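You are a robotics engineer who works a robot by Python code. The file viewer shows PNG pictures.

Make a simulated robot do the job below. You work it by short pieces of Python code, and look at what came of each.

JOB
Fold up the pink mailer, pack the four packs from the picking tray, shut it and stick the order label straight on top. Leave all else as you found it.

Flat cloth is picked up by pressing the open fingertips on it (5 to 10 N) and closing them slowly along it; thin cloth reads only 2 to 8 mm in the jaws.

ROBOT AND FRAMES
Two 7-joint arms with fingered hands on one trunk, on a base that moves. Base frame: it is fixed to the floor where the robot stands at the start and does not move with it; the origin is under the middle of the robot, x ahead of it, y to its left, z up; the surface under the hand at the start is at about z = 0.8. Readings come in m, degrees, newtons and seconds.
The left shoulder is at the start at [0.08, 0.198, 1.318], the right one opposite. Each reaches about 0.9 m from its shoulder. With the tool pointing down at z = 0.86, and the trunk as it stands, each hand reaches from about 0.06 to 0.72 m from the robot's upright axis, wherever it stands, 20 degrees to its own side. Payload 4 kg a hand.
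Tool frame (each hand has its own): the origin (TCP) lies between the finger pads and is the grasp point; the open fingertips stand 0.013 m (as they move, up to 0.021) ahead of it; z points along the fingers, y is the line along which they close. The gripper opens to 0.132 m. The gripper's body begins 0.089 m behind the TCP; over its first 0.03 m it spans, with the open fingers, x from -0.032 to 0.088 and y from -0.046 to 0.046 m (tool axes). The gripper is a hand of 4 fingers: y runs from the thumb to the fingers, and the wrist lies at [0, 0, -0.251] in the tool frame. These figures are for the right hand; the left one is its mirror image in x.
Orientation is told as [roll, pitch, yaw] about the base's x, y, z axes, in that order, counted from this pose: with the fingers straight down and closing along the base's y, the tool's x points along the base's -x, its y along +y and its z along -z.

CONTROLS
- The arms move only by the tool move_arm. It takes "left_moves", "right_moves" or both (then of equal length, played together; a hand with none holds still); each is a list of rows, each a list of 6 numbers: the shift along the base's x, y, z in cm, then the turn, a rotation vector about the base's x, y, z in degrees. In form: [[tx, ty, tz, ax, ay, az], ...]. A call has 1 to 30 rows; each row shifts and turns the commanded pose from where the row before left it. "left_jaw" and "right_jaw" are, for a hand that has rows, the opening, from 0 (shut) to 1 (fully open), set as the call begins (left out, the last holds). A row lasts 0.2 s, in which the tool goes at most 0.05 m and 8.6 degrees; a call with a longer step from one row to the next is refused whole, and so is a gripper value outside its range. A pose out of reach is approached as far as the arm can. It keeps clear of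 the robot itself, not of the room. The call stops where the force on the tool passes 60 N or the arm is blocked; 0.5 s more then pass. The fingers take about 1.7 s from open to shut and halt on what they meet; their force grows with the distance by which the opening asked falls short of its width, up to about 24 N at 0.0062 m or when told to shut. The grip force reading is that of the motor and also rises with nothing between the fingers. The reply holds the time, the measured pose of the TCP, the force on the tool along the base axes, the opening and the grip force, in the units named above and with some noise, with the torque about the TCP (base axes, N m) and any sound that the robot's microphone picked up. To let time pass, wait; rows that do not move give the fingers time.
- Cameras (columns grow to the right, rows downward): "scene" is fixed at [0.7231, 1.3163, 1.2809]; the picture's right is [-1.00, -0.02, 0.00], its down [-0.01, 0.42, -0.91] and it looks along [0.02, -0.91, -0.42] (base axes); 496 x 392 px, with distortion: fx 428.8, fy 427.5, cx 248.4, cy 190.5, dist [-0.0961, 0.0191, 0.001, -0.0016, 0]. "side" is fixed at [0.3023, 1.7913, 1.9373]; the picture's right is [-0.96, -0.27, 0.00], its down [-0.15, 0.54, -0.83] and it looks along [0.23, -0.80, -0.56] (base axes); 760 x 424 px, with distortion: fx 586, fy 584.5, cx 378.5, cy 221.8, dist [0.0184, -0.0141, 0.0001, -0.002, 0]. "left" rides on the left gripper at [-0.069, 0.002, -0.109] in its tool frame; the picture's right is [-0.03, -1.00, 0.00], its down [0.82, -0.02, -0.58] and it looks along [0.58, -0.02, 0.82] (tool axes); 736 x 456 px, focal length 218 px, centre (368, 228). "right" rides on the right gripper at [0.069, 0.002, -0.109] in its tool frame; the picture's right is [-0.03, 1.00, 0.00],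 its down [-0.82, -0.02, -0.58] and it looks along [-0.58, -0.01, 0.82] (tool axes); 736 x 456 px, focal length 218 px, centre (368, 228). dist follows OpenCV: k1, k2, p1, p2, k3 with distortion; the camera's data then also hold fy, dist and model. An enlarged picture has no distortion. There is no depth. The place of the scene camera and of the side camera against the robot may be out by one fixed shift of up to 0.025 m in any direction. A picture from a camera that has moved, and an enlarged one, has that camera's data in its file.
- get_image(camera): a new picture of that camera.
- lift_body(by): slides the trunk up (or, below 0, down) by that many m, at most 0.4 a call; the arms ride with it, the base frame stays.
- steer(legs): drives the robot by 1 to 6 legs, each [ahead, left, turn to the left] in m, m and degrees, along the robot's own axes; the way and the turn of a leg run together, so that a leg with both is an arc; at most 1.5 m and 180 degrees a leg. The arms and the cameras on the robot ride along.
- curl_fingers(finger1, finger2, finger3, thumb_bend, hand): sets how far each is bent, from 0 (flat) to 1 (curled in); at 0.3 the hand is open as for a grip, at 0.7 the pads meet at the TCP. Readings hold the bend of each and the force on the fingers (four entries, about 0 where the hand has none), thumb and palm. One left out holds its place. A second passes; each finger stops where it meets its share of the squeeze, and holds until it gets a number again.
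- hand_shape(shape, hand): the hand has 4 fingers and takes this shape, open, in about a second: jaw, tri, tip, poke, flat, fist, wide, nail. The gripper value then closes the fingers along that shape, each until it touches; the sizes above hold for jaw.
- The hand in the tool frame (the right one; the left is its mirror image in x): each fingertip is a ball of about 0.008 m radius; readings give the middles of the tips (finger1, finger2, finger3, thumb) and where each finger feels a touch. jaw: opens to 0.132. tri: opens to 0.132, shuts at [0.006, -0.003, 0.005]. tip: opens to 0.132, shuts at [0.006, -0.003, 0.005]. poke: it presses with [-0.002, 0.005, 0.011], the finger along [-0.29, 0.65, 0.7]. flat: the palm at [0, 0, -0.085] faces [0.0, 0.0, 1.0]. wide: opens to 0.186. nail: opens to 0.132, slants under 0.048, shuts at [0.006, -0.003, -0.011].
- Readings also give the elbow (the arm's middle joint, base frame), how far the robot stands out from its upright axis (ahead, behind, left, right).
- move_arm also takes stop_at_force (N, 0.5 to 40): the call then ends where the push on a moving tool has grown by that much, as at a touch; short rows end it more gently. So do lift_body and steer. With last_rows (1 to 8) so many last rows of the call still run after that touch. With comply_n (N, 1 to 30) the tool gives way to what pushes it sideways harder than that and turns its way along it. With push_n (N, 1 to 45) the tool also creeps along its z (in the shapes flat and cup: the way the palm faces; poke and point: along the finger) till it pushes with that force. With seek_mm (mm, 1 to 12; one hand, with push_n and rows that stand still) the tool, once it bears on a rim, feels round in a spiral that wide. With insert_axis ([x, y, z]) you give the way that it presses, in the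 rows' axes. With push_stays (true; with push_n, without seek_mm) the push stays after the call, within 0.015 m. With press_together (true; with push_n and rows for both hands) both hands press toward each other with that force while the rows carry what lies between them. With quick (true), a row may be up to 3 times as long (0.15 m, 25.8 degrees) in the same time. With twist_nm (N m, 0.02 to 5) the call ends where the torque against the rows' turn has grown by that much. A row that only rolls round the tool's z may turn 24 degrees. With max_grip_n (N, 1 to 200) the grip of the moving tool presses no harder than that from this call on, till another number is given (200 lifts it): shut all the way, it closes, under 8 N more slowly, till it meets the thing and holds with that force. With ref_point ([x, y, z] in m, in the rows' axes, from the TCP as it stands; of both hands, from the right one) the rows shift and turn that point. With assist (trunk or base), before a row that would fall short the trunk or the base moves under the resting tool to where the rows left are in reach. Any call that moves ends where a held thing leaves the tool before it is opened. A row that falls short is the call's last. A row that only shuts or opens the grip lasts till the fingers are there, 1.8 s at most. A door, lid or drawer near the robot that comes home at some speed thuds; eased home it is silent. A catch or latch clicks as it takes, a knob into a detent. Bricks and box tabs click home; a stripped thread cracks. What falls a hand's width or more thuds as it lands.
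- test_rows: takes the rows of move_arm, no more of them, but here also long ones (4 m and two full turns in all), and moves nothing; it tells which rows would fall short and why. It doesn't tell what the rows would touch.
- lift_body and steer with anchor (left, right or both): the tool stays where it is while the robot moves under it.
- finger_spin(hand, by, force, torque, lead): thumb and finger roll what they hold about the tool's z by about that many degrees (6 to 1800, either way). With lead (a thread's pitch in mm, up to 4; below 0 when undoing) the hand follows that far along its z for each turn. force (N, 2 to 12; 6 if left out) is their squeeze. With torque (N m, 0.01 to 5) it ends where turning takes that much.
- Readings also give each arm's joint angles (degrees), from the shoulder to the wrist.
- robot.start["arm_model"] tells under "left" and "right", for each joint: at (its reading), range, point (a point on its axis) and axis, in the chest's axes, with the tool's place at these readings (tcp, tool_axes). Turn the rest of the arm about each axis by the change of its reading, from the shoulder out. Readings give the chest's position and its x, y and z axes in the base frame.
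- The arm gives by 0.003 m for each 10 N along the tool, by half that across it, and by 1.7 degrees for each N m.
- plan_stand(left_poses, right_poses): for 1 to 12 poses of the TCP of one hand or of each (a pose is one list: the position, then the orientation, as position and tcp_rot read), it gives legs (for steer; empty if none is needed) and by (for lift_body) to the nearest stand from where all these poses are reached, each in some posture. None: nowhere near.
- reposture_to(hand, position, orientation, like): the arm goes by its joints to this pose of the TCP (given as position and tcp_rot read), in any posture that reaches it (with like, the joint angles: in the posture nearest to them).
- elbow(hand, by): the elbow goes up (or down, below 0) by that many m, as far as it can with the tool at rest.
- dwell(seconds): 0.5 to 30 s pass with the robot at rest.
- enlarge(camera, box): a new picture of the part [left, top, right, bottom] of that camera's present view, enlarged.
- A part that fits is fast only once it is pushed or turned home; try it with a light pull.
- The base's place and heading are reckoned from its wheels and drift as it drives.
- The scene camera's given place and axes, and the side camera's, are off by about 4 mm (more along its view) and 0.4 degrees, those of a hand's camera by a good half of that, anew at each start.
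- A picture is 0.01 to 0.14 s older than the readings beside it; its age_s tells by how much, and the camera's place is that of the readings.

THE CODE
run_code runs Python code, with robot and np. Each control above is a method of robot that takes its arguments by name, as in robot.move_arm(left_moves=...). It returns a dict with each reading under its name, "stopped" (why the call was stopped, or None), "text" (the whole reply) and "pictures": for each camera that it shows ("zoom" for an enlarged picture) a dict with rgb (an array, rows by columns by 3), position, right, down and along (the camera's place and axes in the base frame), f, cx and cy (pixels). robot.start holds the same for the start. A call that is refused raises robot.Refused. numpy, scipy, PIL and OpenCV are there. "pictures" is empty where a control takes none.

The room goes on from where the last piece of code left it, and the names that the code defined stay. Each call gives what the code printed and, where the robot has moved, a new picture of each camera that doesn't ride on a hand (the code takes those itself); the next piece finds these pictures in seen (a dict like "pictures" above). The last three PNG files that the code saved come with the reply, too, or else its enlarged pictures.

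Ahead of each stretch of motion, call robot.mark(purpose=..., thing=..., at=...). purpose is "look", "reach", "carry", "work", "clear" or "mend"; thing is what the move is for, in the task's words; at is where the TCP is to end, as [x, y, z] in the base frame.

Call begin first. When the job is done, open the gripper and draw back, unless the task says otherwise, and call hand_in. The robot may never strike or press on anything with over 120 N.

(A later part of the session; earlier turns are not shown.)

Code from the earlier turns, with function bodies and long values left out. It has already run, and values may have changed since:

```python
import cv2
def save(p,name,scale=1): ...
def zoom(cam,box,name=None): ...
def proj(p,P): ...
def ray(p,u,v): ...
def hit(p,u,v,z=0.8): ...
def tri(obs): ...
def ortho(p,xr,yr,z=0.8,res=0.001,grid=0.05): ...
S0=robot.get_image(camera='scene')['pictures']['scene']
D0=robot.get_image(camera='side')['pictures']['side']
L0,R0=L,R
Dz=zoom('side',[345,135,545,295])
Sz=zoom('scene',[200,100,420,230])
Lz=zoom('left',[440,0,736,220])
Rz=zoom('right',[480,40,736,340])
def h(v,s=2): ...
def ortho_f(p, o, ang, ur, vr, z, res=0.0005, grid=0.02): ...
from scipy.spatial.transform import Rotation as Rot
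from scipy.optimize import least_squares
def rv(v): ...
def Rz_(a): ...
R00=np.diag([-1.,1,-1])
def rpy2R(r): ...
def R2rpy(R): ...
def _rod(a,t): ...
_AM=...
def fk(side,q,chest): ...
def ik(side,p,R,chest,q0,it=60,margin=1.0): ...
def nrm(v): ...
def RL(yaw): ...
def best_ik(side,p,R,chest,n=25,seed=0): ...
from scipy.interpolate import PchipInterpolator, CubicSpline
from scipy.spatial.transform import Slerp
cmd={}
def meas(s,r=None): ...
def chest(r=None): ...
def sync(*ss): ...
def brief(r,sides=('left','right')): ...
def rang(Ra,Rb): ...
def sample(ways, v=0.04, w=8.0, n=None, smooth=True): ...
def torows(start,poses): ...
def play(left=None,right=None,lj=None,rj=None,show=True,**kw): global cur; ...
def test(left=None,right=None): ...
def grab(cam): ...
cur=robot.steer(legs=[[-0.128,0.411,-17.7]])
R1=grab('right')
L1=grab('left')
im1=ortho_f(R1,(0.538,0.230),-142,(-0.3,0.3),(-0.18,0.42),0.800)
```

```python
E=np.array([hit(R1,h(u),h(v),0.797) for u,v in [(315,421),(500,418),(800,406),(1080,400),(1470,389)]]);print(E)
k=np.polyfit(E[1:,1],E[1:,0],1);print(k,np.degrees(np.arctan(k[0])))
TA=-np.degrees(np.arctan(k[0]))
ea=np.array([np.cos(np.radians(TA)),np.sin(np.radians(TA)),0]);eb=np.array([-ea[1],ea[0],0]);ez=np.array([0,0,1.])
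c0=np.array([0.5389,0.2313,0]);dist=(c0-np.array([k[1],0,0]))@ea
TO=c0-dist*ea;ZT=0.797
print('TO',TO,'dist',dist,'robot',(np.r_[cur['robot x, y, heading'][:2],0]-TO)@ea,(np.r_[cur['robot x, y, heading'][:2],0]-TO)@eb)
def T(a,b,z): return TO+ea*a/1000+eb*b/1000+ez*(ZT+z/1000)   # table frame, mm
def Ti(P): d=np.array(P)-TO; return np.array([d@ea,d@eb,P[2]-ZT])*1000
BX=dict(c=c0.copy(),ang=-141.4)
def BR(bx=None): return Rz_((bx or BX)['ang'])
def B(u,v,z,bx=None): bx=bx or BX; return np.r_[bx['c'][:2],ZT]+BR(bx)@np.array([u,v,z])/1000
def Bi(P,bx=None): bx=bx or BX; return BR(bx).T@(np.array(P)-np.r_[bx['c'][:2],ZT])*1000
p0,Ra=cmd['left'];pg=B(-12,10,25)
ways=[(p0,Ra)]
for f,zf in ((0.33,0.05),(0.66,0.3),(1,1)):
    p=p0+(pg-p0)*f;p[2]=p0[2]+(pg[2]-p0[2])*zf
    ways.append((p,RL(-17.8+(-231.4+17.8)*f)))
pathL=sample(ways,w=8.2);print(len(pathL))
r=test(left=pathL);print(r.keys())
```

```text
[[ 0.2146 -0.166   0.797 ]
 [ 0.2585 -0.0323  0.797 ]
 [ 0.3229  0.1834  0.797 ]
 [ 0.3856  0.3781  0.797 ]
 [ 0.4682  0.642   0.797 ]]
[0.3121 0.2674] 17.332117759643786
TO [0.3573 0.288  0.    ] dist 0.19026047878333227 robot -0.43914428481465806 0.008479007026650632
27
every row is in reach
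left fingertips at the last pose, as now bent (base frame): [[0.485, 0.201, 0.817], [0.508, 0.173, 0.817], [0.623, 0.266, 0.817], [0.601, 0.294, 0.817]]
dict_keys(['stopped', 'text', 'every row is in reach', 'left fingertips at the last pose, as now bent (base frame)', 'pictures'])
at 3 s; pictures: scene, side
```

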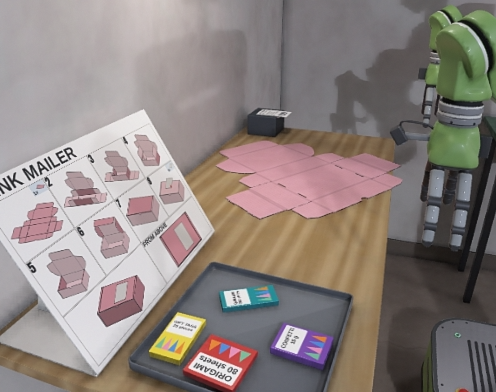

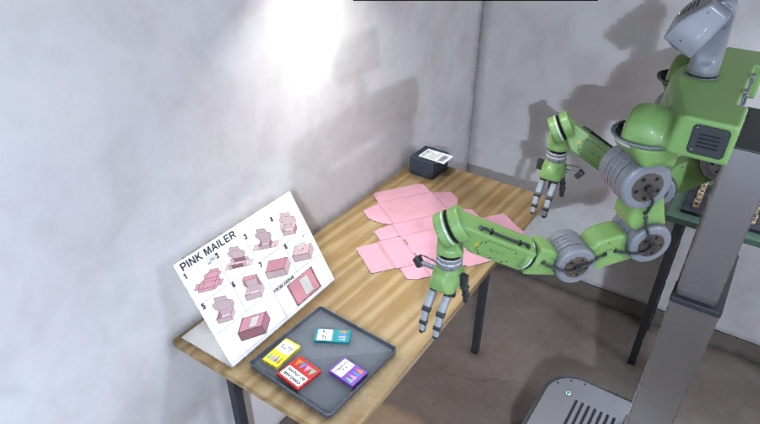

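```python
pg=B(-12,10,14)
robot.mark(purpose='reach',thing='pink mailer',at=[float(x) for x in B(-12,10,0)])
cur=robot.lift_body(by=-0.04);sync()
cur=robot.hand_shape(shape='wide',hand='left')
print(cur['left_fingertips'],cur['left_finger_gap'],cur['left_bend'])
p0,Ra=cmd['left'];ways=[(p0,Ra)]
for f,zf in ((0.33,0.1),(0.66,0.4),(1,1)):
    p=p0+(pg-p0)*f;p[2]=p0[2]+(pg[2]-p0[2])*zf
    ways.append((p,RL(-17.8+(-231.4+17.8)*f)))
pathL=sample(ways,w=8.2)
play(left=pathL)
print(cur['left_fingertips'],cur['chest position'])
L2=grab('left');save(L2,'a.png',2)
```

```text
[[-0.0176, 0.1031, -0.0121], [0.0178, 0.1032, -0.0118], [0.0179, -0.1028, -0.0122], [-0.018, -0.1012, -0.0144]] 0.1858 [0.01, 0.01, 0.01, 0.0]
t=11.8 stopped=None
 left p=[0.5555, 0.2302, 0.8109] rot=[0.3, -0.1, 128.4] F=[0.5, -0.7, -0.4] M=[-0.02, 0.0, -0.03] gap=0.185 fingerF=[0.1, 0.0, 0.0, 0.0, 0.0, 0.0] q=[-19, 54, 14, 14, 150, 98, 45]
  left joints allow a turn about the tool's z of: [220.0, -130.0]
  err left [ 1.  -0.8 -0.1] mm 0.4 deg
[[-0.0179, 0.1034, -0.0129], [0.0183, 0.1026, -0.0129], [0.018, -0.103, -0.0131], [-0.0182, -0.0999, -0.0139]] [-0.059, 0.4282, 1.2758]
at 12 s; pictures: scene, side, a.png
```

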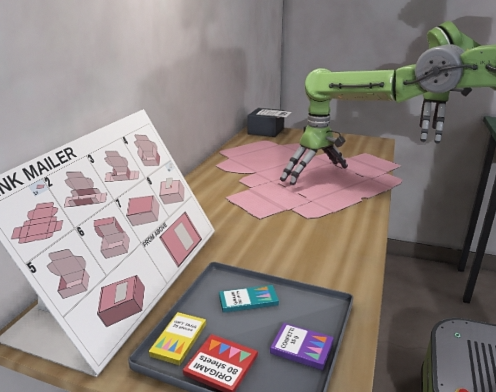

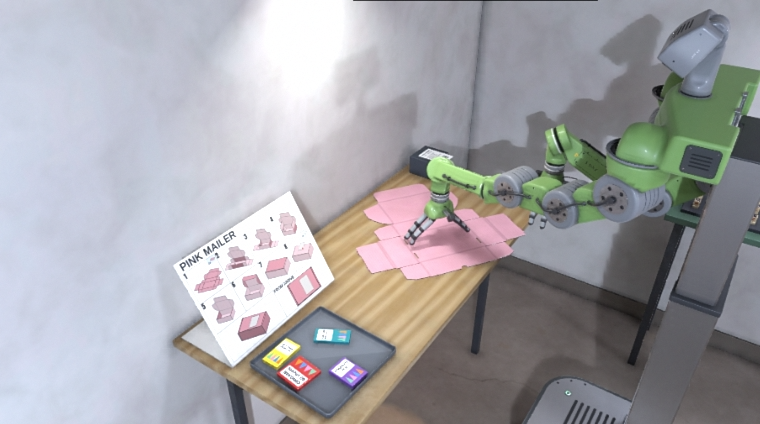

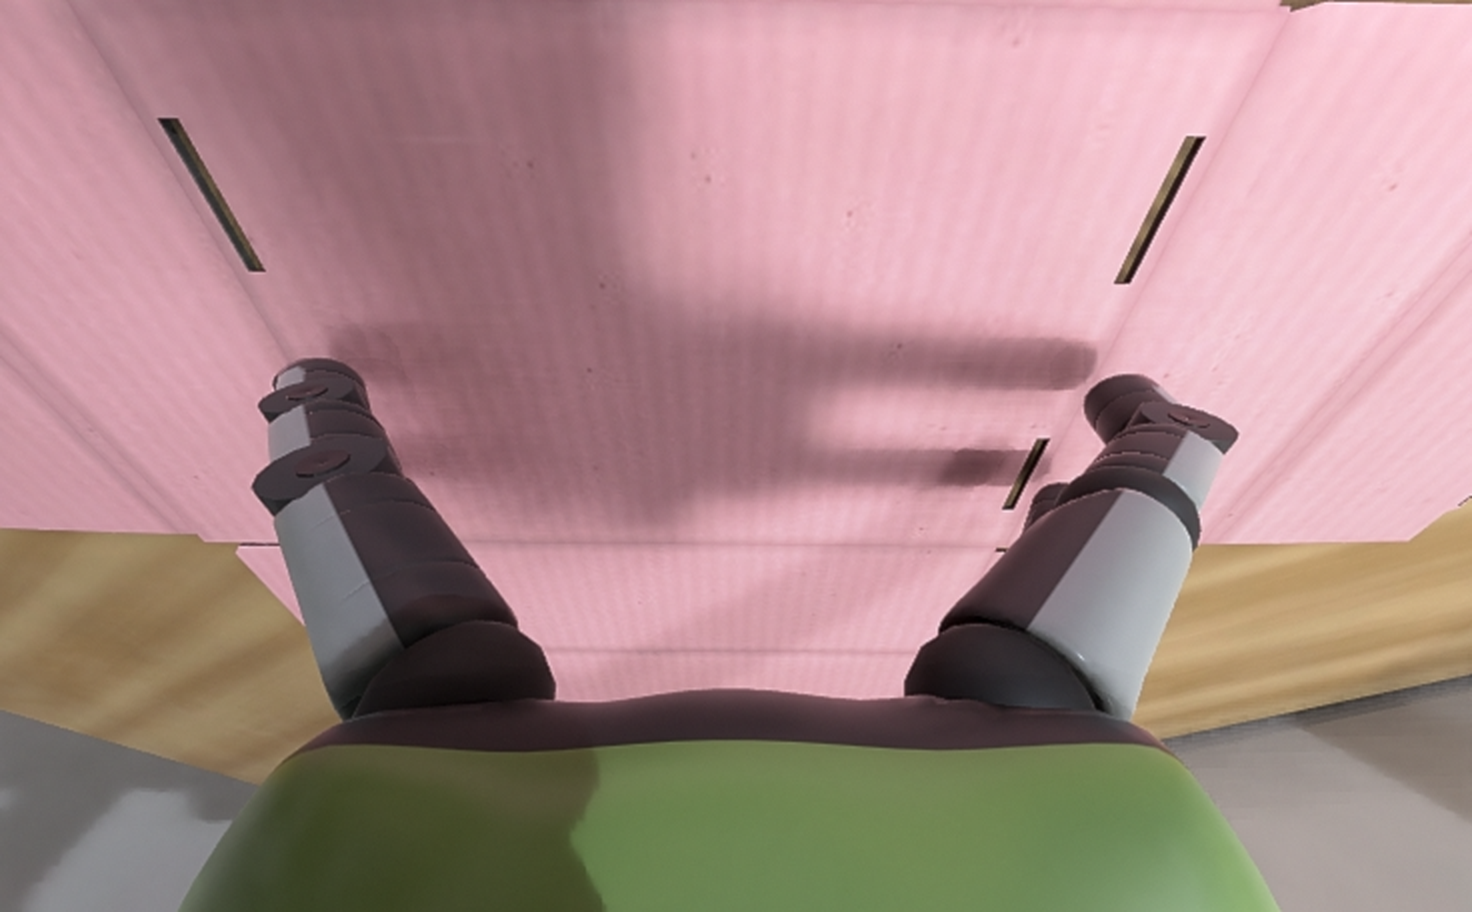

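```python
def fit_blank(obs,zfree=False,bx0=None):
    bx0=bx0 or BX
    def res(x):
        bx=dict(c=np.array([x[0],x[1],0]),ang=x[2]);dz=x[3] if zfree else 0
        return np.concatenate([proj(p,B(P[0],P[1],P[2]+dz,bx))-np.array(uv) for p,uv,P in obs]+[[1e-3*x[3]]])
    o=least_squares(res,[bx0['c'][0],bx0['c'][1],bx0['ang'],0],x_scale=[.001,.001,1,1])
    bx=dict(c=np.array([o.x[0],o.x[1],0]),ang=o.x[2])
    print('fit',o.x,'table',Ti(B(0,0,0,bx))[:2],'rel ang',o.x[2]-TA,'res',np.round(o.fun[:-1],1))
    return bx
def H(u,v,s=2): return (h(u,s),h(v,s))
obs=[(L2,H(168,119),(114,-56,3)),(L2,H(257,271),(114,-25,3)),(L2,H(1196,137),(-114,-56,3)),(L2,H(1122,283),(-114,-25,3)),(L2,H(1042,439),(-114,25,3)),(L2,H(1009,509),(-114,56,3))]
bx=fit_blank(obs,True);BX=fit_blank(obs)
robot.mark(purpose='reach',thing='pink mailer',at=[float(x) for x in B(-5,10,-2)])
Rh=RL(BX['ang']-90)
pl=sample([cmd['left'],(B(-5,10,7),Rh)],v=0.005)+[(B(-5,10,7-1.5*i),Rh) for i in range(1,13)]
play(left=pl,stop_at_force=5)
print(cur['left_fingertips'],Bi(meas('left')[0]))
```

```text
fit [   0.5366    0.2349 -140.8452   -0.2581] table [186.9804   2.7201] rel ang -123.51308434457076 res [ 0.5  0.5 -0.5 -0.9 -0.5 -0.4  0.2 -0.6  0.6  0.9 -0.3  0.9]
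fit [   0.5366    0.2348 -140.8329    0.    ] table [187.024    2.6767] rel ang -123.50082559199237 res [-0.   0.7 -0.8 -0.6 -0.1 -0.3  0.5 -0.4  0.8  1.1 -0.2  1.2]
t=14.8 stopped=stopped in row 12 (left hand): the force on the tool changed by as much as was asked; the commanded pose now lies on the row's line, as far along as the tool got
 left p=[0.5468, 0.2286, 0.7979] rot=[0.3, 0.0, 129.1] F=[-1.0, 1.1, 4.3] M=[-0.05, 0.02, 0.03] gap=0.184 fingerF=[1.3, 0.9, 2.0, 0.0, 0.1, 0.0] q=[-20, 51, 14, 17, 150, 98, 47]
  left_touch: [[-0.0179, 0.0996, -0.0046], [0.0177, 0.1, -0.0045], [0.0175, -0.1002, -0.004], None]
  left joints allow a turn about the tool's z of: [220.0, -120.0]
  stopped in row 12 (left hand): the force on the tool changed by as much as was asked; the commanded pose now lies on the row's line, as far along as the tool got
  err left [0. 0. 0.] mm 0.0 deg
[[-0.0178, 0.1008, -0.011], [0.0173, 0.1001, -0.0114], [0.0178, -0.0998, -0.0123], [-0.0183, -0.102, -0.0145]] [-3.974  11.2591  0.9   ]
at 15 s; pictures: scene, side
```

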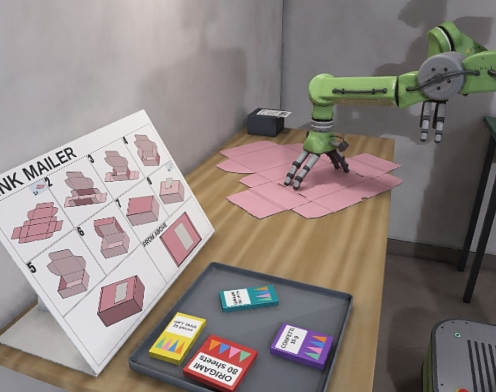

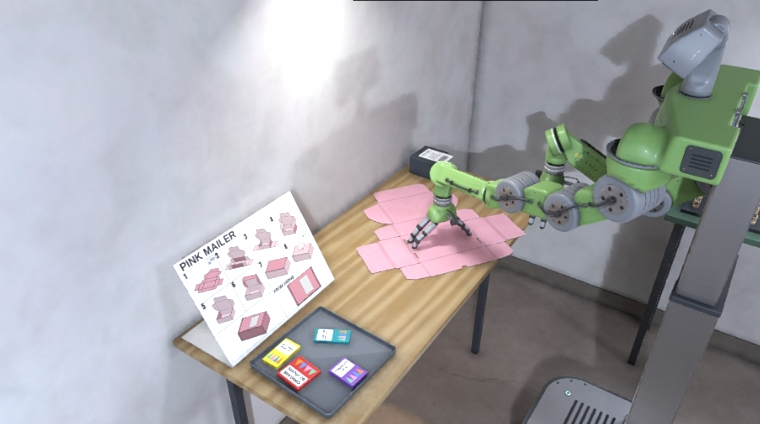

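```python
ZT=0.7995
def slide_path(side,bx_to,n,bx_from=None):
    bf=bx_from or BX;p0,Ra=cmd[side];rel=Bi(p0,bf);out=[]
    for i in range(1,n+1):
        f=i/n;f=f-np.sin(2*np.pi*f)/(2*np.pi)*0.6
        b=dict(c=bf['c']+(bx_to['c']-bf['c'])*f,ang=bf['ang']+(bx_to['ang']-bf['ang'])*f)
        out.append((B(*rel,b),Rz_(b['ang']-bf['ang'])@Ra))
    return out
to=dict(c=np.r_[T(92,10,0)[:2],0],ang=TA-180)
pl=slide_path('left',to,16)
robot.mark(purpose='work',thing='pink mailer',at=[float(x) for x in pl[-1][0]])
play(left=[cmd['left']]*2+pl,push_n=8)
print(cur['left_fingertips'])
BX=to
L3=grab('left');R3=grab('right');save(L3,'a.png',2);save(R3,'b.png',2)
```

```text
t=18.9 stopped=None
 left p=[0.4483, 0.2571, 0.7973] rot=[0.2, 0.1, 73.1] F=[2.2, -0.6, 7.9] M=[-0.09, 0.15, 0.28] gap=0.185 fingerF=[1.6, 2.8, 3.0, 0.0, 0.5, 0.0] q=[-24, 9, 56, 27, 143, 113, -12]
  left_touch: [[-0.0177, 0.102, -0.006], [0.0193, 0.1008, -0.0067], [0.0185, -0.1033, -0.0067], [-0.0188, -0.1008, -0.0067]]
  left joints allow a turn about the tool's z of: [160.0, -190.0]
  err left [0. 0. 0.] mm 0.0 deg
[[-0.0181, 0.1019, -0.0131], [0.0175, 0.1023, -0.012], [0.0175, -0.1027, -0.0136], [-0.0196, -0.101, -0.0143]]
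at 19 s; pictures: scene, side, a.png, b.png
```

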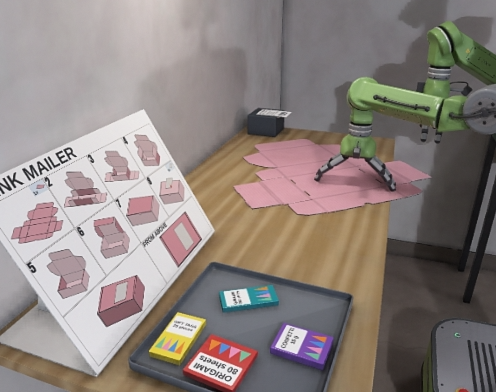

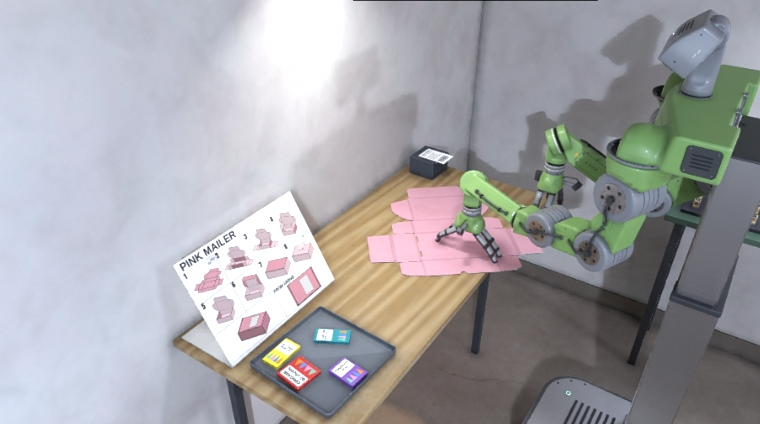

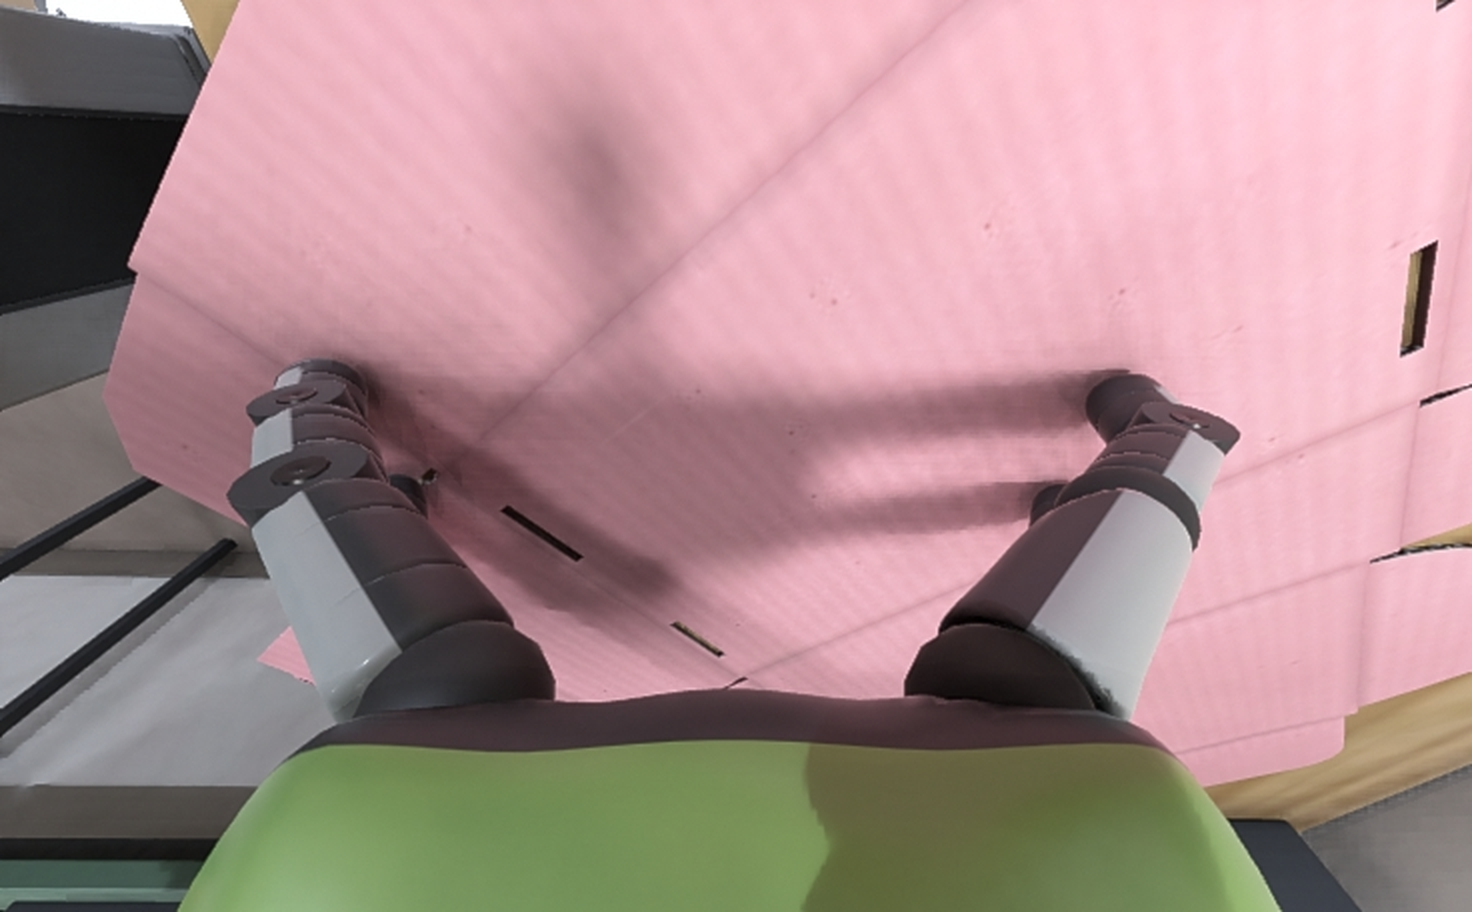

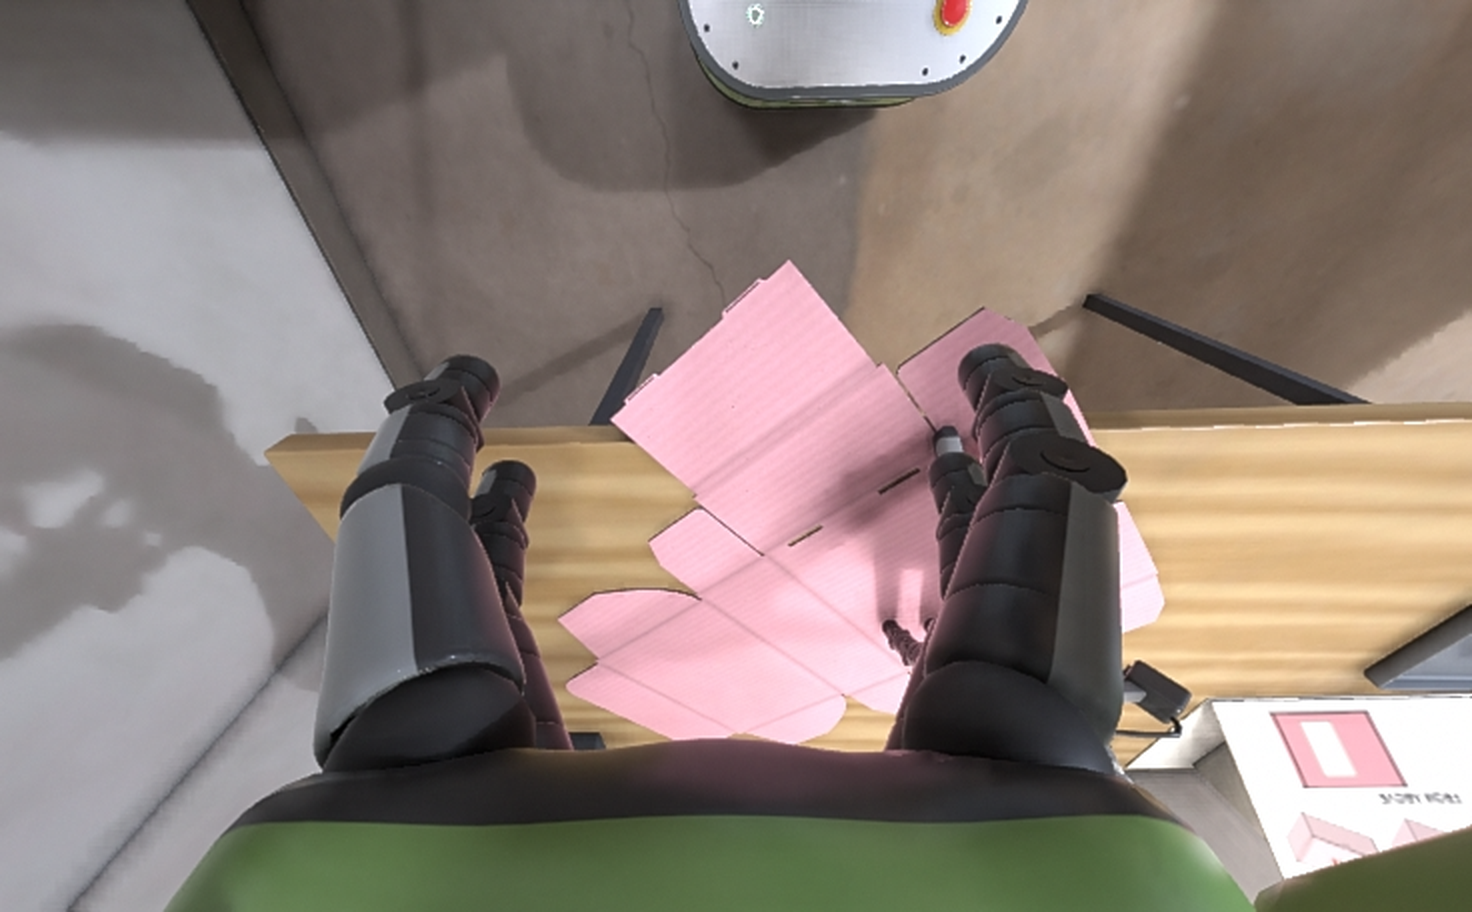

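```python
bx_start=dict(c=np.array([0.5366,0.2348,0]),ang=-140.83)
obs=[(L3,H(507,509),(114,-56,3)),(L3,H(578,558),(114,-25,3)),(L3,H(676,624),(114,25,3)),(L3,H(719,654),(114,56,3)),(L3,H(1426,246),(-114,25,3)),(L3,H(1412,353),(-114,56,3))]
b1=fit_blank(obs,True,bx_start)
obs=[(R3,H(790,261),(281,-71.3,3)),(R3,H(612,419),(281,71.3,3)),(R3,H(918,471),(114,-56,3)),(R3,H(880,491),(114,-25,3)),(R3,H(821,527),(114,25,3)),(R3,H(790,545),(114,56,3)),(R3,H(559,621),(179,273,3))]
b2=fit_blank(obs,True,bx_start)
BX=b1
P,R=meas('left')
print('hand in blank',Bi(P),[np.round(Bi(P+R@np.array(t))) for t in cur['left_fingertips']])
print('right',Ti(meas('right')[0]),cur['chest position'])
print([np.round(Ti(hit(R3,*H(u,v),ZT)),1) for u,v in [(265,451),(500,446),(620,442),(1100,429),(1470,420)]])
# quasi-static slip model
def simslip(mf,mt,W=0.9,N=8,rb=(119,76)):
    tp=np.array([[sx*rb[0],sy*rb[1]] for sx in(-1,1) for sy in(-1,1)]+[[-200,0],[200,0],[0,-115],[-110,115],[110,115],[-140,230],[140,230],[0,340],[0,0]])/1000
    tn=np.r_[[N/4]*4,np.array([1.2,1.2,1.4,.7,.7,1.3,1.3,.8,1.8])/10.4*W]
    x=np.array([187,2.7,np.radians(-123.5)])/[1000,1000,1]
    def r2(a): return np.array([[np.cos(a),-np.sin(a)],[np.sin(a),np.cos(a)]])
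    ft=np.array([[sx*101-4,sy*18+11] for sx in(-1,1) for sy in(-1,1)])/1000
    x0=x.copy();x1=np.array([.092,.01,-np.pi]);n=30
    from scipy.optimize import minimize
    for i in range(n):
        a=x0+(x1-x0)*i/n;b=x0+(x1-x0)*(i+1)/n
        fa=a[:2]+ft@r2(a[2]).T;fb=b[:2]+ft@r2(b[2]).T
        tw=tp@r2(x[2]).T;fr=fa-x[:2]
        def D(t):
            t=t*[1e-3,1e-3,1e-2]
            vt=t[:2]+t[2]*np.c_[-tw[:,1],tw[:,0]];vf=t[:2]+t[2]*np.c_[-fr[:,1],fr[:,0]]-(fb-fa)
            return 1e3*(mt*tn@np.sqrt((vt**2).sum(1)+1e-10)+mf*N/4*np.sqrt((vf**2).sum(1)+1e-10).sum())
        x=x+minimize(D,(b-a)/[1e-3,1e-3,1e-2]*.5).x*[1e-3,1e-3,1e-2]
    return x[:2]*1000,np.degrees(x[2])
for r in (1.1,1.2,1.3,1.4,1.6): print(r,simslip(r*.5,.5))
```

```text
fit [   0.4957    0.2442 -157.1715   -2.6608] table [145.2048  -0.512 ] rel ang -139.83940128629953 res [-1.  -0.8  0.6  0.1 -0.8 -0.3  1.7  1.1 -0.6  0.7  0.6 -0.6]
fit [   0.5022    0.2409 -157.7493   -1.8568] table [152.3807  -1.7865] rel ang -140.41718266485577 res [-0.5 -0.2 -0.1  0.4  0.4 -0.2 -0.2  1.2  0.7 -0.2  0.1  0.2 -0.1 -1.5]
hand in blank [ 38.73  -30.263  -2.2  ] [array([ 105., -109.,   11.]), array([129., -82.,  10.]), array([-29.,  49.,  11.]), array([-52.,  19.,  12.])]
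right [ -89.6697 -153.6716  131.8   ] [-0.0596, 0.4273, 1.2758]
[array([  -1.9, -475. ,    0. ]), array([  -0.5, -315. ,    0. ]), array([  -0.9, -234.1,    0. ]), array([-0.4, 80.3,  0. ]), array([  0.9, 314.6,   0. ])]
1.1 (array([186.429 ,   2.6338]), np.float64(-123.6868924031368))
1.2 (array([175.0791,   3.1631]), np.float64(-128.27400647488858))
1.3 (array([131.9781,   3.9247]), np.float64(-145.78554297359645))
1.4 (array([101.1307,   1.5542]), np.float64(-165.73262497077454))
1.6 (array([92.9367, 10.2123]), np.float64(-178.25499688284705))
at 19 s; pictures: none, as the robot has not moved
```

```python
CAL={'left':np.zeros(6),'right':np.zeros(6),'scene':np.zeros(6),'side':np.zeros(6)}
def camfix(p,x,drift=None):
    # x: shift (mm) and turn (deg) in the camera's own frame of the unzoomed picture (p['_F'])
    F=p['_F'];Rm=F@rv(x[3:])@F.T;q=dict(p)
    q['position']=np.array(p['position'])+F@x[:3]/1000
    for k in('right','down','along'): q[k]=Rm@np.array(p[k])
    return q
def tag(p,cam,base=None):
    b=base or p;p['_cam']=cam;p['_F']=Rot.from_matrix(np.array([b['right'],b['down'],b['along']]).T).as_matrix();return p
for p,c,b in((L0,'left',None),(Lz,'left',L0),(R0,'right',None),(Rz,'right',R0),(R1,'right',None),(L2,'left',None),(L3,'left',None),(R3,'right',None),(S0,'scene',None),(Sz,'scene',S0),(D0,'side',None),(Dz,'side',D0)): tag(p,c,b)
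def opix(p,o,z,c,r):
    eu=np.array([np.cos(np.radians(-142)),np.sin(np.radians(-142)),0]);ev=np.array([-eu[1],eu[0],0])
    return tuple(proj(p,np.array([o[0],o[1],z])+(-0.3+c*.0005)*eu+(0.42-r*.0005)*ev))
# named points: (param u, sign, param v, sign)
dims0=dict(us=114,v1=25,v2=56,uf=281,vf=71.3,ul=179,vl=273,vn=142.5,vm=40.5)
OB=[] # (picture, pixel, (ukey,su,vkey,sv), pose index, after-drive flag)
def add(p,uv,k,i,dr): OB.append((p,uv,k,i,dr))
for p,o,z,dr,pts in((Dz,(0.5325,0.2075),.803,0,[((32,708),('uf',-1,'vf',1)),((33,992),('uf',-1,'vf',-1)),((1150,993),('uf',1,'vf',-1)),((238,304),('ul',-1,'vl',1)),((947,305),('ul',1,'vl',1)),((362,769),('us',-1,'vm',1)),((362,931),('us',-1,'vm',-1)),((820,770),('us',1,'vm',1)),((590,1138),('us',0,'vn',-1))]),
   (Rz,(0.538,0.228),.803,0,[((46,695),('uf',-1,'vf',1)),((46,976),('uf',-1,'vf',-1)),((1157,979),('uf',1,'vf',-1)),((1157,697),('uf',1,'vf',1)),((955,293),('ul',1,'vl',1)),((373,755),('us',-1,'vm',1)),((373,917),('us',-1,'vm',-1)),((826,919),('us',1,'vm',-1)),((598,1123),('us',0,'vn',-1))]),
   (Sz,(0.5325,0.2075),.803,0,[((40,686),('uf',-1,'vf',1)),((40,971),('uf',-1,'vf',-1)),((1174,962),('uf',1,'vf',-1)),((1175,676),('uf',1,'vf',1)),((250,272),('ul',-1,'vl',1)),((970,264),('ul',1,'vl',1)),((374,745),('us',-1,'vm',1)),((374,909),('us',-1,'vm',-1)),((838,741),('us',1,'vm',1)),((836,907),('us',1,'vm',-1)),((604,1114),('us',0,'vn',-1))]),
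   (R1,(0.538,0.230),.8,1,[((1158,978),('uf',1,'vf',-1)),((1154,692),('uf',1,'vf',1)),((946,290),('ul',1,'vl',1)),((238,300),('ul',-1,'vl',1)),((39,993),('uf',-1,'vf',-1)),((823,757),('us',1,'vm',1)),((824,921),('us',1,'vm',-1))])):
    for cr,k in pts: add(p,opix(p,o,z,*cr),k,0,dr)
for uv,k in(((897,886),('uf',1,'vf',-1)),((1420,657),('uf',1,'vf',1)),((895,458),('us',1,'v2',-1)),((1032,377),('us',1,'v1',-1)),((1276,236),('us',1,'v1',1)),((1451,132),('us',1,'v2',1)),((446,303),('us',0,'vn',-1))): add(Lz,H(*uv),k,0,0)
for uv,k in(((168,119),('us',1,'v2',-1)),((257,271),('us',1,'v1',-1)),((1196,137),('us',-1,'v2',-1)),((1122,283),('us',-1,'v1',-1)),((1042,439),('us',-1,'v1',1)),((1009,509),('us',-1,'v2',1)),((1409,541),('uf',-1,'vf',1))): add(L2,H(*uv),k,0,1)
for uv,k in(((507,509),('us',1,'v2',-1)),((578,558),('us',1,'v1',-1)),((676,624),('us',1,'v1',1)),((719,654),('us',1,'v2',1)),((1426,246),('us',-1,'v1',1)),((1412,353),('us',-1,'v2',1)),((258,659),('uf',1,'vf',-1))): add(L3,H(*uv),k,1,1)
for uv,k in(((790,261),('uf',1,'vf',-1)),((612,419),('uf',1,'vf',1)),((918,471),('us',1,'v2',-1)),((880,491),('us',1,'v1',-1)),((821,527),('us',1,'v1',1)),((790,545),('us',1,'v2',1)),((559,621),('ul',1,'vl',1))): add(R3,H(*uv),k,1,1)
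dk=list(dims0)
def ba(x,show=False):
    cal=dict(left=x[0:6],right=x[6:12],scene=x[12:18],side=x[18:24]);dr=x[24:27];dm={k:dims0[k]+x[33+i] for i,k in enumerate(dk)};r=[]
    for p,uv,k,i,d in OB:
        b=dict(c=np.array([(.5366,.4957)[i]+x[27+3*i]/1000,(.2348,.2442)[i]+x[28+3*i]/1000,0]),ang=(-140.83,-157.2)[i]+x[29+3*i])
        P=B(dm[k[0]]*k[1],dm[k[2]]*k[3],3,b)
        if not d and p['_cam'] in('left','right'): P=Rz_(dr[2])@(P-TO)+TO+np.r_[dr[:2],0]/1000
        q=camfix(p,cal[p['_cam']]);e=(proj(q,P)-uv)*np.linalg.norm(P-q['position'])/q['f']*1000
        r+=list(e/0.6)
        if show and abs(e).max()>1: print(p['_cam'],k,np.round(e,1))
    pr=np.r_[x[0:3]/2.2,x[3:6]/.22,x[6:9]/2.2,x[9:12]/.22,x[12:15]/20,x[15:18]/.6,x[18:21]/20,x[21:24]/.6,dr[:2]/4,dr[2]/.5,x[33:]/1.5]
    return np.r_[r,pr]
o=least_squares(ba,np.zeros(33+len(dk)));x=o.x;ba(x,True)
print('L',x[:6],'\nR',x[6:12],'\nscene',x[12:18],'\nside',x[18:24],'\ndrift',x[24:27],'\nposes',x[27:33],'\n',{k:round(dims0[k]+x[33+i],1) for i,k in enumerate(dk)},o.cost)
```

```text
right ('uf', -1, 'vf', -1) [-0.2  1.9]
left ('us', 1, 'v1', -1) [-0.3  1.1]
left ('us', 1, 'v2', 1) [-0.4  1.4]
left ('us', 0, 'vn', -1) [-1.2 -4.3]
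left ('us', 1, 'v2', -1) [-1.   0.6]
left ('us', 1, 'v1', -1) [ 1.2 -0.1]
left ('us', 1, 'v1', 1) [-0.1 -1. ]
left ('us', 1, 'v2', 1) [ 2.3 -0. ]
left ('us', -1, 'v2', 1) [-0.3 -1. ]
right ('us', 1, 'v2', -1) [ 1.1 -1. ]
right ('us', 1, 'v1', -1) [-0.2  1.3]
right ('ul', 1, 'vl', 1) [-0.7 -1.7]
L [ 1.3527 -2.9442 -3.7702 -0.5026  0.033   0.4837] 
R [ 5.5986 -2.7603  1.1967 -0.1925  0.1572 -0.1508] 
scene [ 15.2343  10.2562 -21.2155  -0.3407  -0.6537  -0.2419] 
side [17.5136 14.8556 -7.6756 -0.0097 -0.7798 -0.4716] 
drift [ 0.9601 -5.3065 -0.577 ] 
poses [-0.7766  4.3406 -0.3994  2.6524  3.2662 -0.3454] 
 {'us': np.float64(113.2), 'v1': np.float64(24.7), 'v2': np.float64(55.7), 'uf': np.float64(277.5), 'vf': np.float64(70.3), 'ul': np.float64(175.7), 'vl': np.float64(271.5), 'vn': np.float64(142.7), 'vm': np.float64(40.5)} 109.50754725686876
at 19 s; pictures: none, as the robot has not moved
```

```python
def sph_outline(p,C,r,n=60):
    d=C-np.array(p['position']);D=np.linalg.norm(d);d/=D
    a=nrm(np.cross(d,[0.3,0.5,0.8]));b=np.cross(d,a);t=np.linspace(0,2*np.pi,n)
    rr=r*np.sqrt(1-r*r/D/D);c=C-d*r*r/D
    return proj(p,c+rr*(np.outer(np.cos(t),a)+np.outer(np.sin(t),b)))
def poly(im,uv,col=(0,255,0),s=1,closed=False):
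    uv=np.asarray(uv)
    if np.isnan(uv).any() or abs(uv).max()>2e4: return
    cv2.polylines(im,[np.round(((uv+.5)*s-.5)*16).astype(np.int32)],closed,col,1,cv2.LINE_AA,4)
def tips(s,r=None):
    r=r or cur;P,R=meas(s,r);return [P+R@np.array(t) for t in r[s+'_fingertips']]
ims=[]
for cam,box,sd in(('right',[180,165,290,255],'right'),('right',[430,160,540,250],'right'),('left',[120,170,230,260],'left'),('left',[500,175,610,270],'left'),('scene',[305,150,405,200],'left'),('side',[425,215,515,275],'left')):
    p=zoom(cam,box);im=p['rgb'].copy()
    for s_ in ({sd}|({'left'} if cam=='right' else set())):
        for C in tips(s_): poly(im,sph_outline(p,C,0.008))
    ims.append(cv2.resize(im,(736,456)) if im.shape[:2]!=(456,736) and False else np.pad(im,((0,456-im.shape[0]),(0,760-im.shape[1]),(0,0))))
save(np.vstack([np.hstack(ims[0:2]),np.hstack(ims[2:4]),np.hstack(ims[4:6])]),'a.png')
```

```text
at 19 s; pictures: a.png
```

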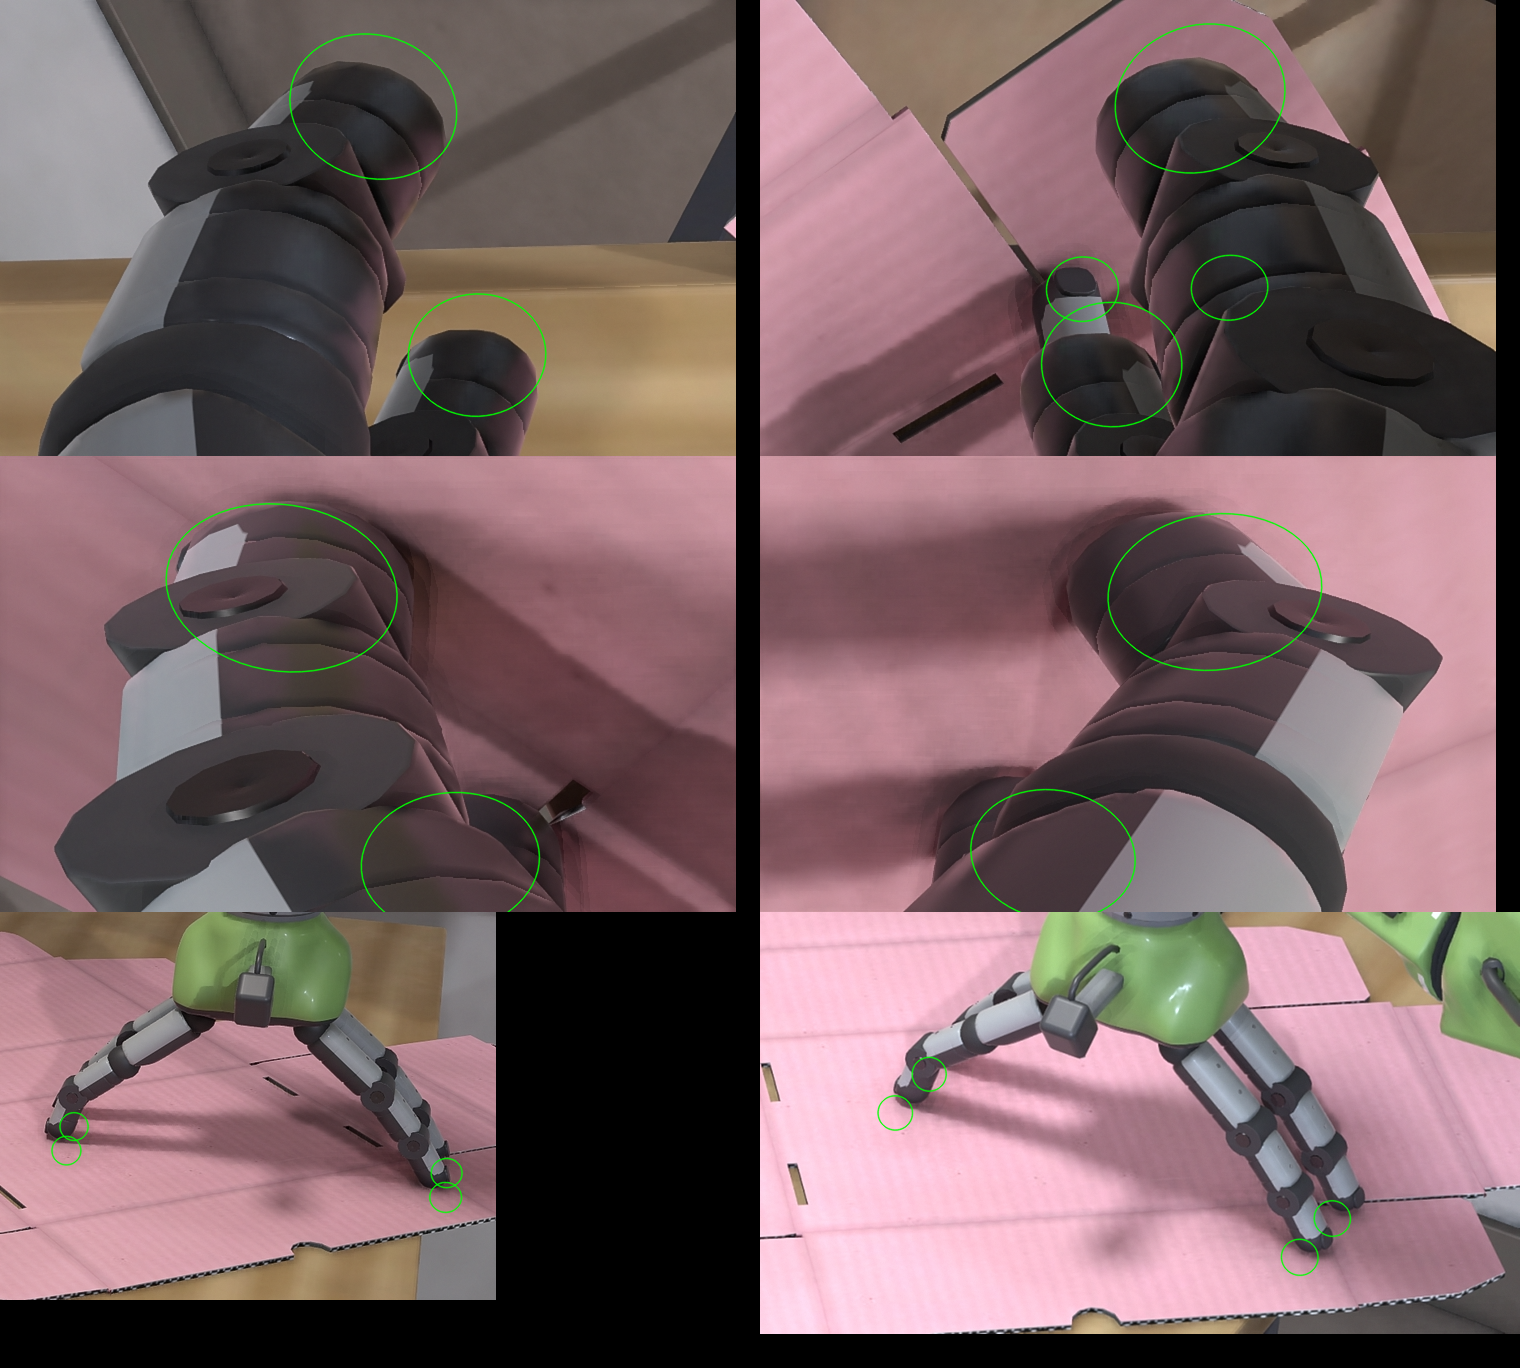

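```python
ims=[]
for p,s_ in((L0,'left'),(R0,'right')):
    im=cv2.resize(p['rgb'],None,fx=6,fy=6,interpolation=cv2.INTER_CUBIC)
    im=(255*(im/255.)**0.6).astype('u1')
    for C in tips(s_,robot.start): poly(im,sph_outline(p,C,0.008),s=6)
    ims.append(np.hstack([im[155*6:255*6,195*6:285*6],im[155*6:255*6,445*6:535*6]]))
save(np.vstack(ims),'a.png')
```

```text
at 19 s; pictures: a.png
```

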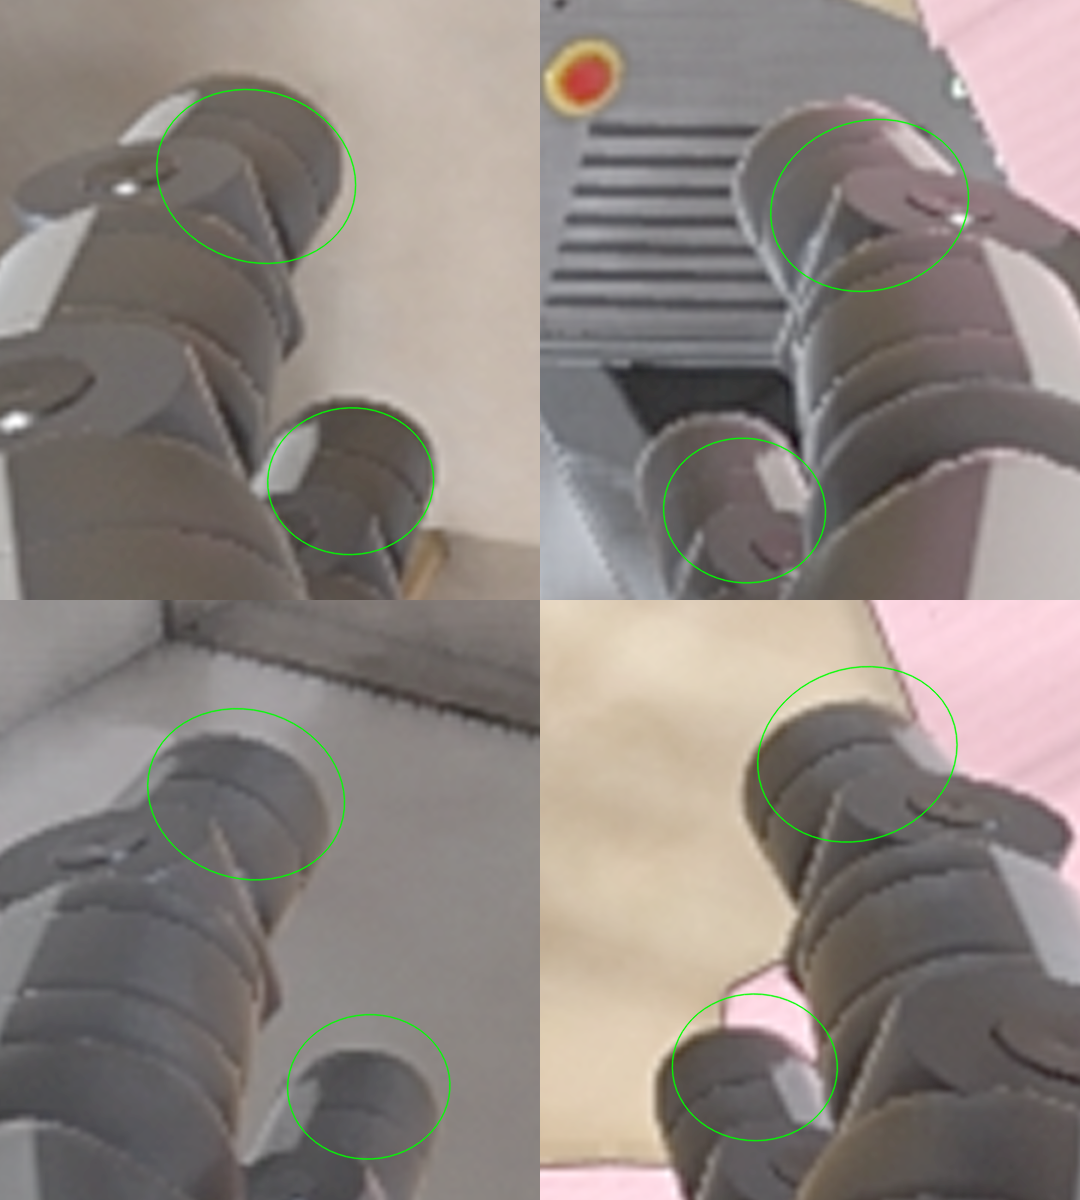

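```python
TIPOB=[]
for p,s_,offs in((L0,'left',[(-14,-14),(2,-8),(-28,-25),(-37,-21)]),(R0,'right',[(-16,35),(-18,34),(-13,36),(-14,27)])):
    for C,o_ in zip(tips(s_,robot.start),offs): TIPOB.append((p,proj(p,C)+np.array(o_)/6,C,0.7))
S3=tag(grab('scene'),'scene');D3=tag(grab('side'),'side')
pz=tag(zoom('scene',[305,150,405,200]),'scene',S3);tl=tips('left')
TIPOB+=[(pz,proj(pz,tl[3])+[-7,-24],tl[3],1.5),(pz,proj(pz,tl[0])+[-8,-24],tl[0],1.5)]
pz=tag(zoom('side',[425,215,515,275]),'side',D3)
TIPOB+=[(pz,proj(pz,tl[3])+[15,-23],tl[3],1.5),(pz,proj(pz,tl[0])+[16,-24],tl[0],1.5)]
OB=[o_ for o_ in OB if not(o_[0] is Lz and o_[2][2]=='vn')]
grp={id(Lz):0,id(Rz):1,id(R1):2,id(L2):3,id(L3):4,id(R3):5}
def ba(x,show=False):
    cal=dict(left=x[0:6],right=x[6:12],scene=x[12:18],side=x[18:24]);dr=x[24:27];dm={k:dims0[k]+x[33+i] for i,k in enumerate(dk)};r=[];dz=x[42];pn=x[43:].reshape(6,6)
    for p,uv,k,i,d in OB:
        b=dict(c=np.array([(.5366,.4957)[i]+x[27+3*i]/1000,(.2348,.2442)[i]+x[28+3*i]/1000,0]),ang=(-140.83,-157.2)[i]+x[29+3*i])
        P=B(dm[k[0]]*k[1],dm[k[2]]*k[3],3+dz,b)
        if not d and p['_cam'] in('left','right'): P=Rz_(dr[2])@(P-TO)+TO+np.r_[dr[:2],0]/1000
        q=camfix(p,cal[p['_cam']]+(pn[grp[id(p)]] if id(p) in grp else 0));e=(proj(q,P)-uv)*np.linalg.norm(P-q['position'])/q['f']*1000
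        r+=list(e/0.6)
        if show and abs(e).max()>1: print(p['_cam'],k,np.round(e,1))
    for p,uv,P,sg in TIPOB:
        q=camfix(p,cal[p['_cam']]);e=(proj(q,P)-uv)*((P-q['position'])@q['along'])/q['f']*1000;r+=list(e/sg)
        if show: print('tip',p['_cam'],np.round(e,1))
    pr=np.r_[x[0:3]/2.2,x[3:6]/.25,x[6:9]/2.2,x[9:12]/.25,x[12:15]/20,x[15:18]/.6,x[18:21]/20,x[21:24]/.6,dr[:2]/4,dr[2]/.5,x[33:42]/3,dz/1.,(pn/[.6,.6,.6,.12,.12,.12]).ravel()]
    return np.r_[r,pr]
o=least_squares(ba,np.zeros(43+36));x=o.x;ba(x,True)
print('L',x[:6],'\nR',x[6:12],'\nscene',x[12:18],'\nside',x[18:24],'\ndrift',x[24:27],'\nposes',x[27:33],'dz',x[42],'\n',{k:round(float(dims0[k]+x[33+i]),1) for i,k in enumerate(dk)},o.cost)
```

```text
left ('us', 1, 'v2', 1) [1.4 0.5]
right ('us', 1, 'v2', -1) [ 0.9 -1. ]
right ('us', 1, 'v1', -1) [-0.4  1.4]
tip left [0.9 0.6]
tip left [-0.5 -0.5]
tip left [0.2 0.4]
tip left [0.3 0.4]
tip right [-0.3 -0.1]
tip right [ 0.1 -0.7]
tip right [ 0.  -1.1]
tip right [0.  0.4]
tip scene [ 1.5 -1.3]
tip scene [-2.5 -1.4]
tip side [ 1.6 -1. ]
tip side [-1.2 -0.2]
L [ 1.5991  0.8988 -2.5649 -0.3454  0.0326  0.3623] 
R [ 1.1894 -3.3042 -0.4852 -0.13    0.1425 -0.0581] 
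scene [  8.8785   9.043  -25.3178  -0.3448  -0.4853  -0.2303] 
side [ 10.0891  11.5935 -17.8935  -0.0338  -0.6153  -0.4482] 
drift [-1.0009 -3.1164 -0.5063] 
poses [ 0.6615  0.6835 -0.4922  2.2135 -0.5977 -0.4016] dz -0.3706439715305978 
 {'us': 114.6, 'v1': 24.8, 'v2': 56.0, 'uf': 279.6, 'vf': 70.6, 'ul': 177.1, 'vl': 273.3, 'vn': 143.2, 'vm': 40.7} 55.112105231759486
at 19 s; pictures: 058_zoom.png, 059_zoom.png
```

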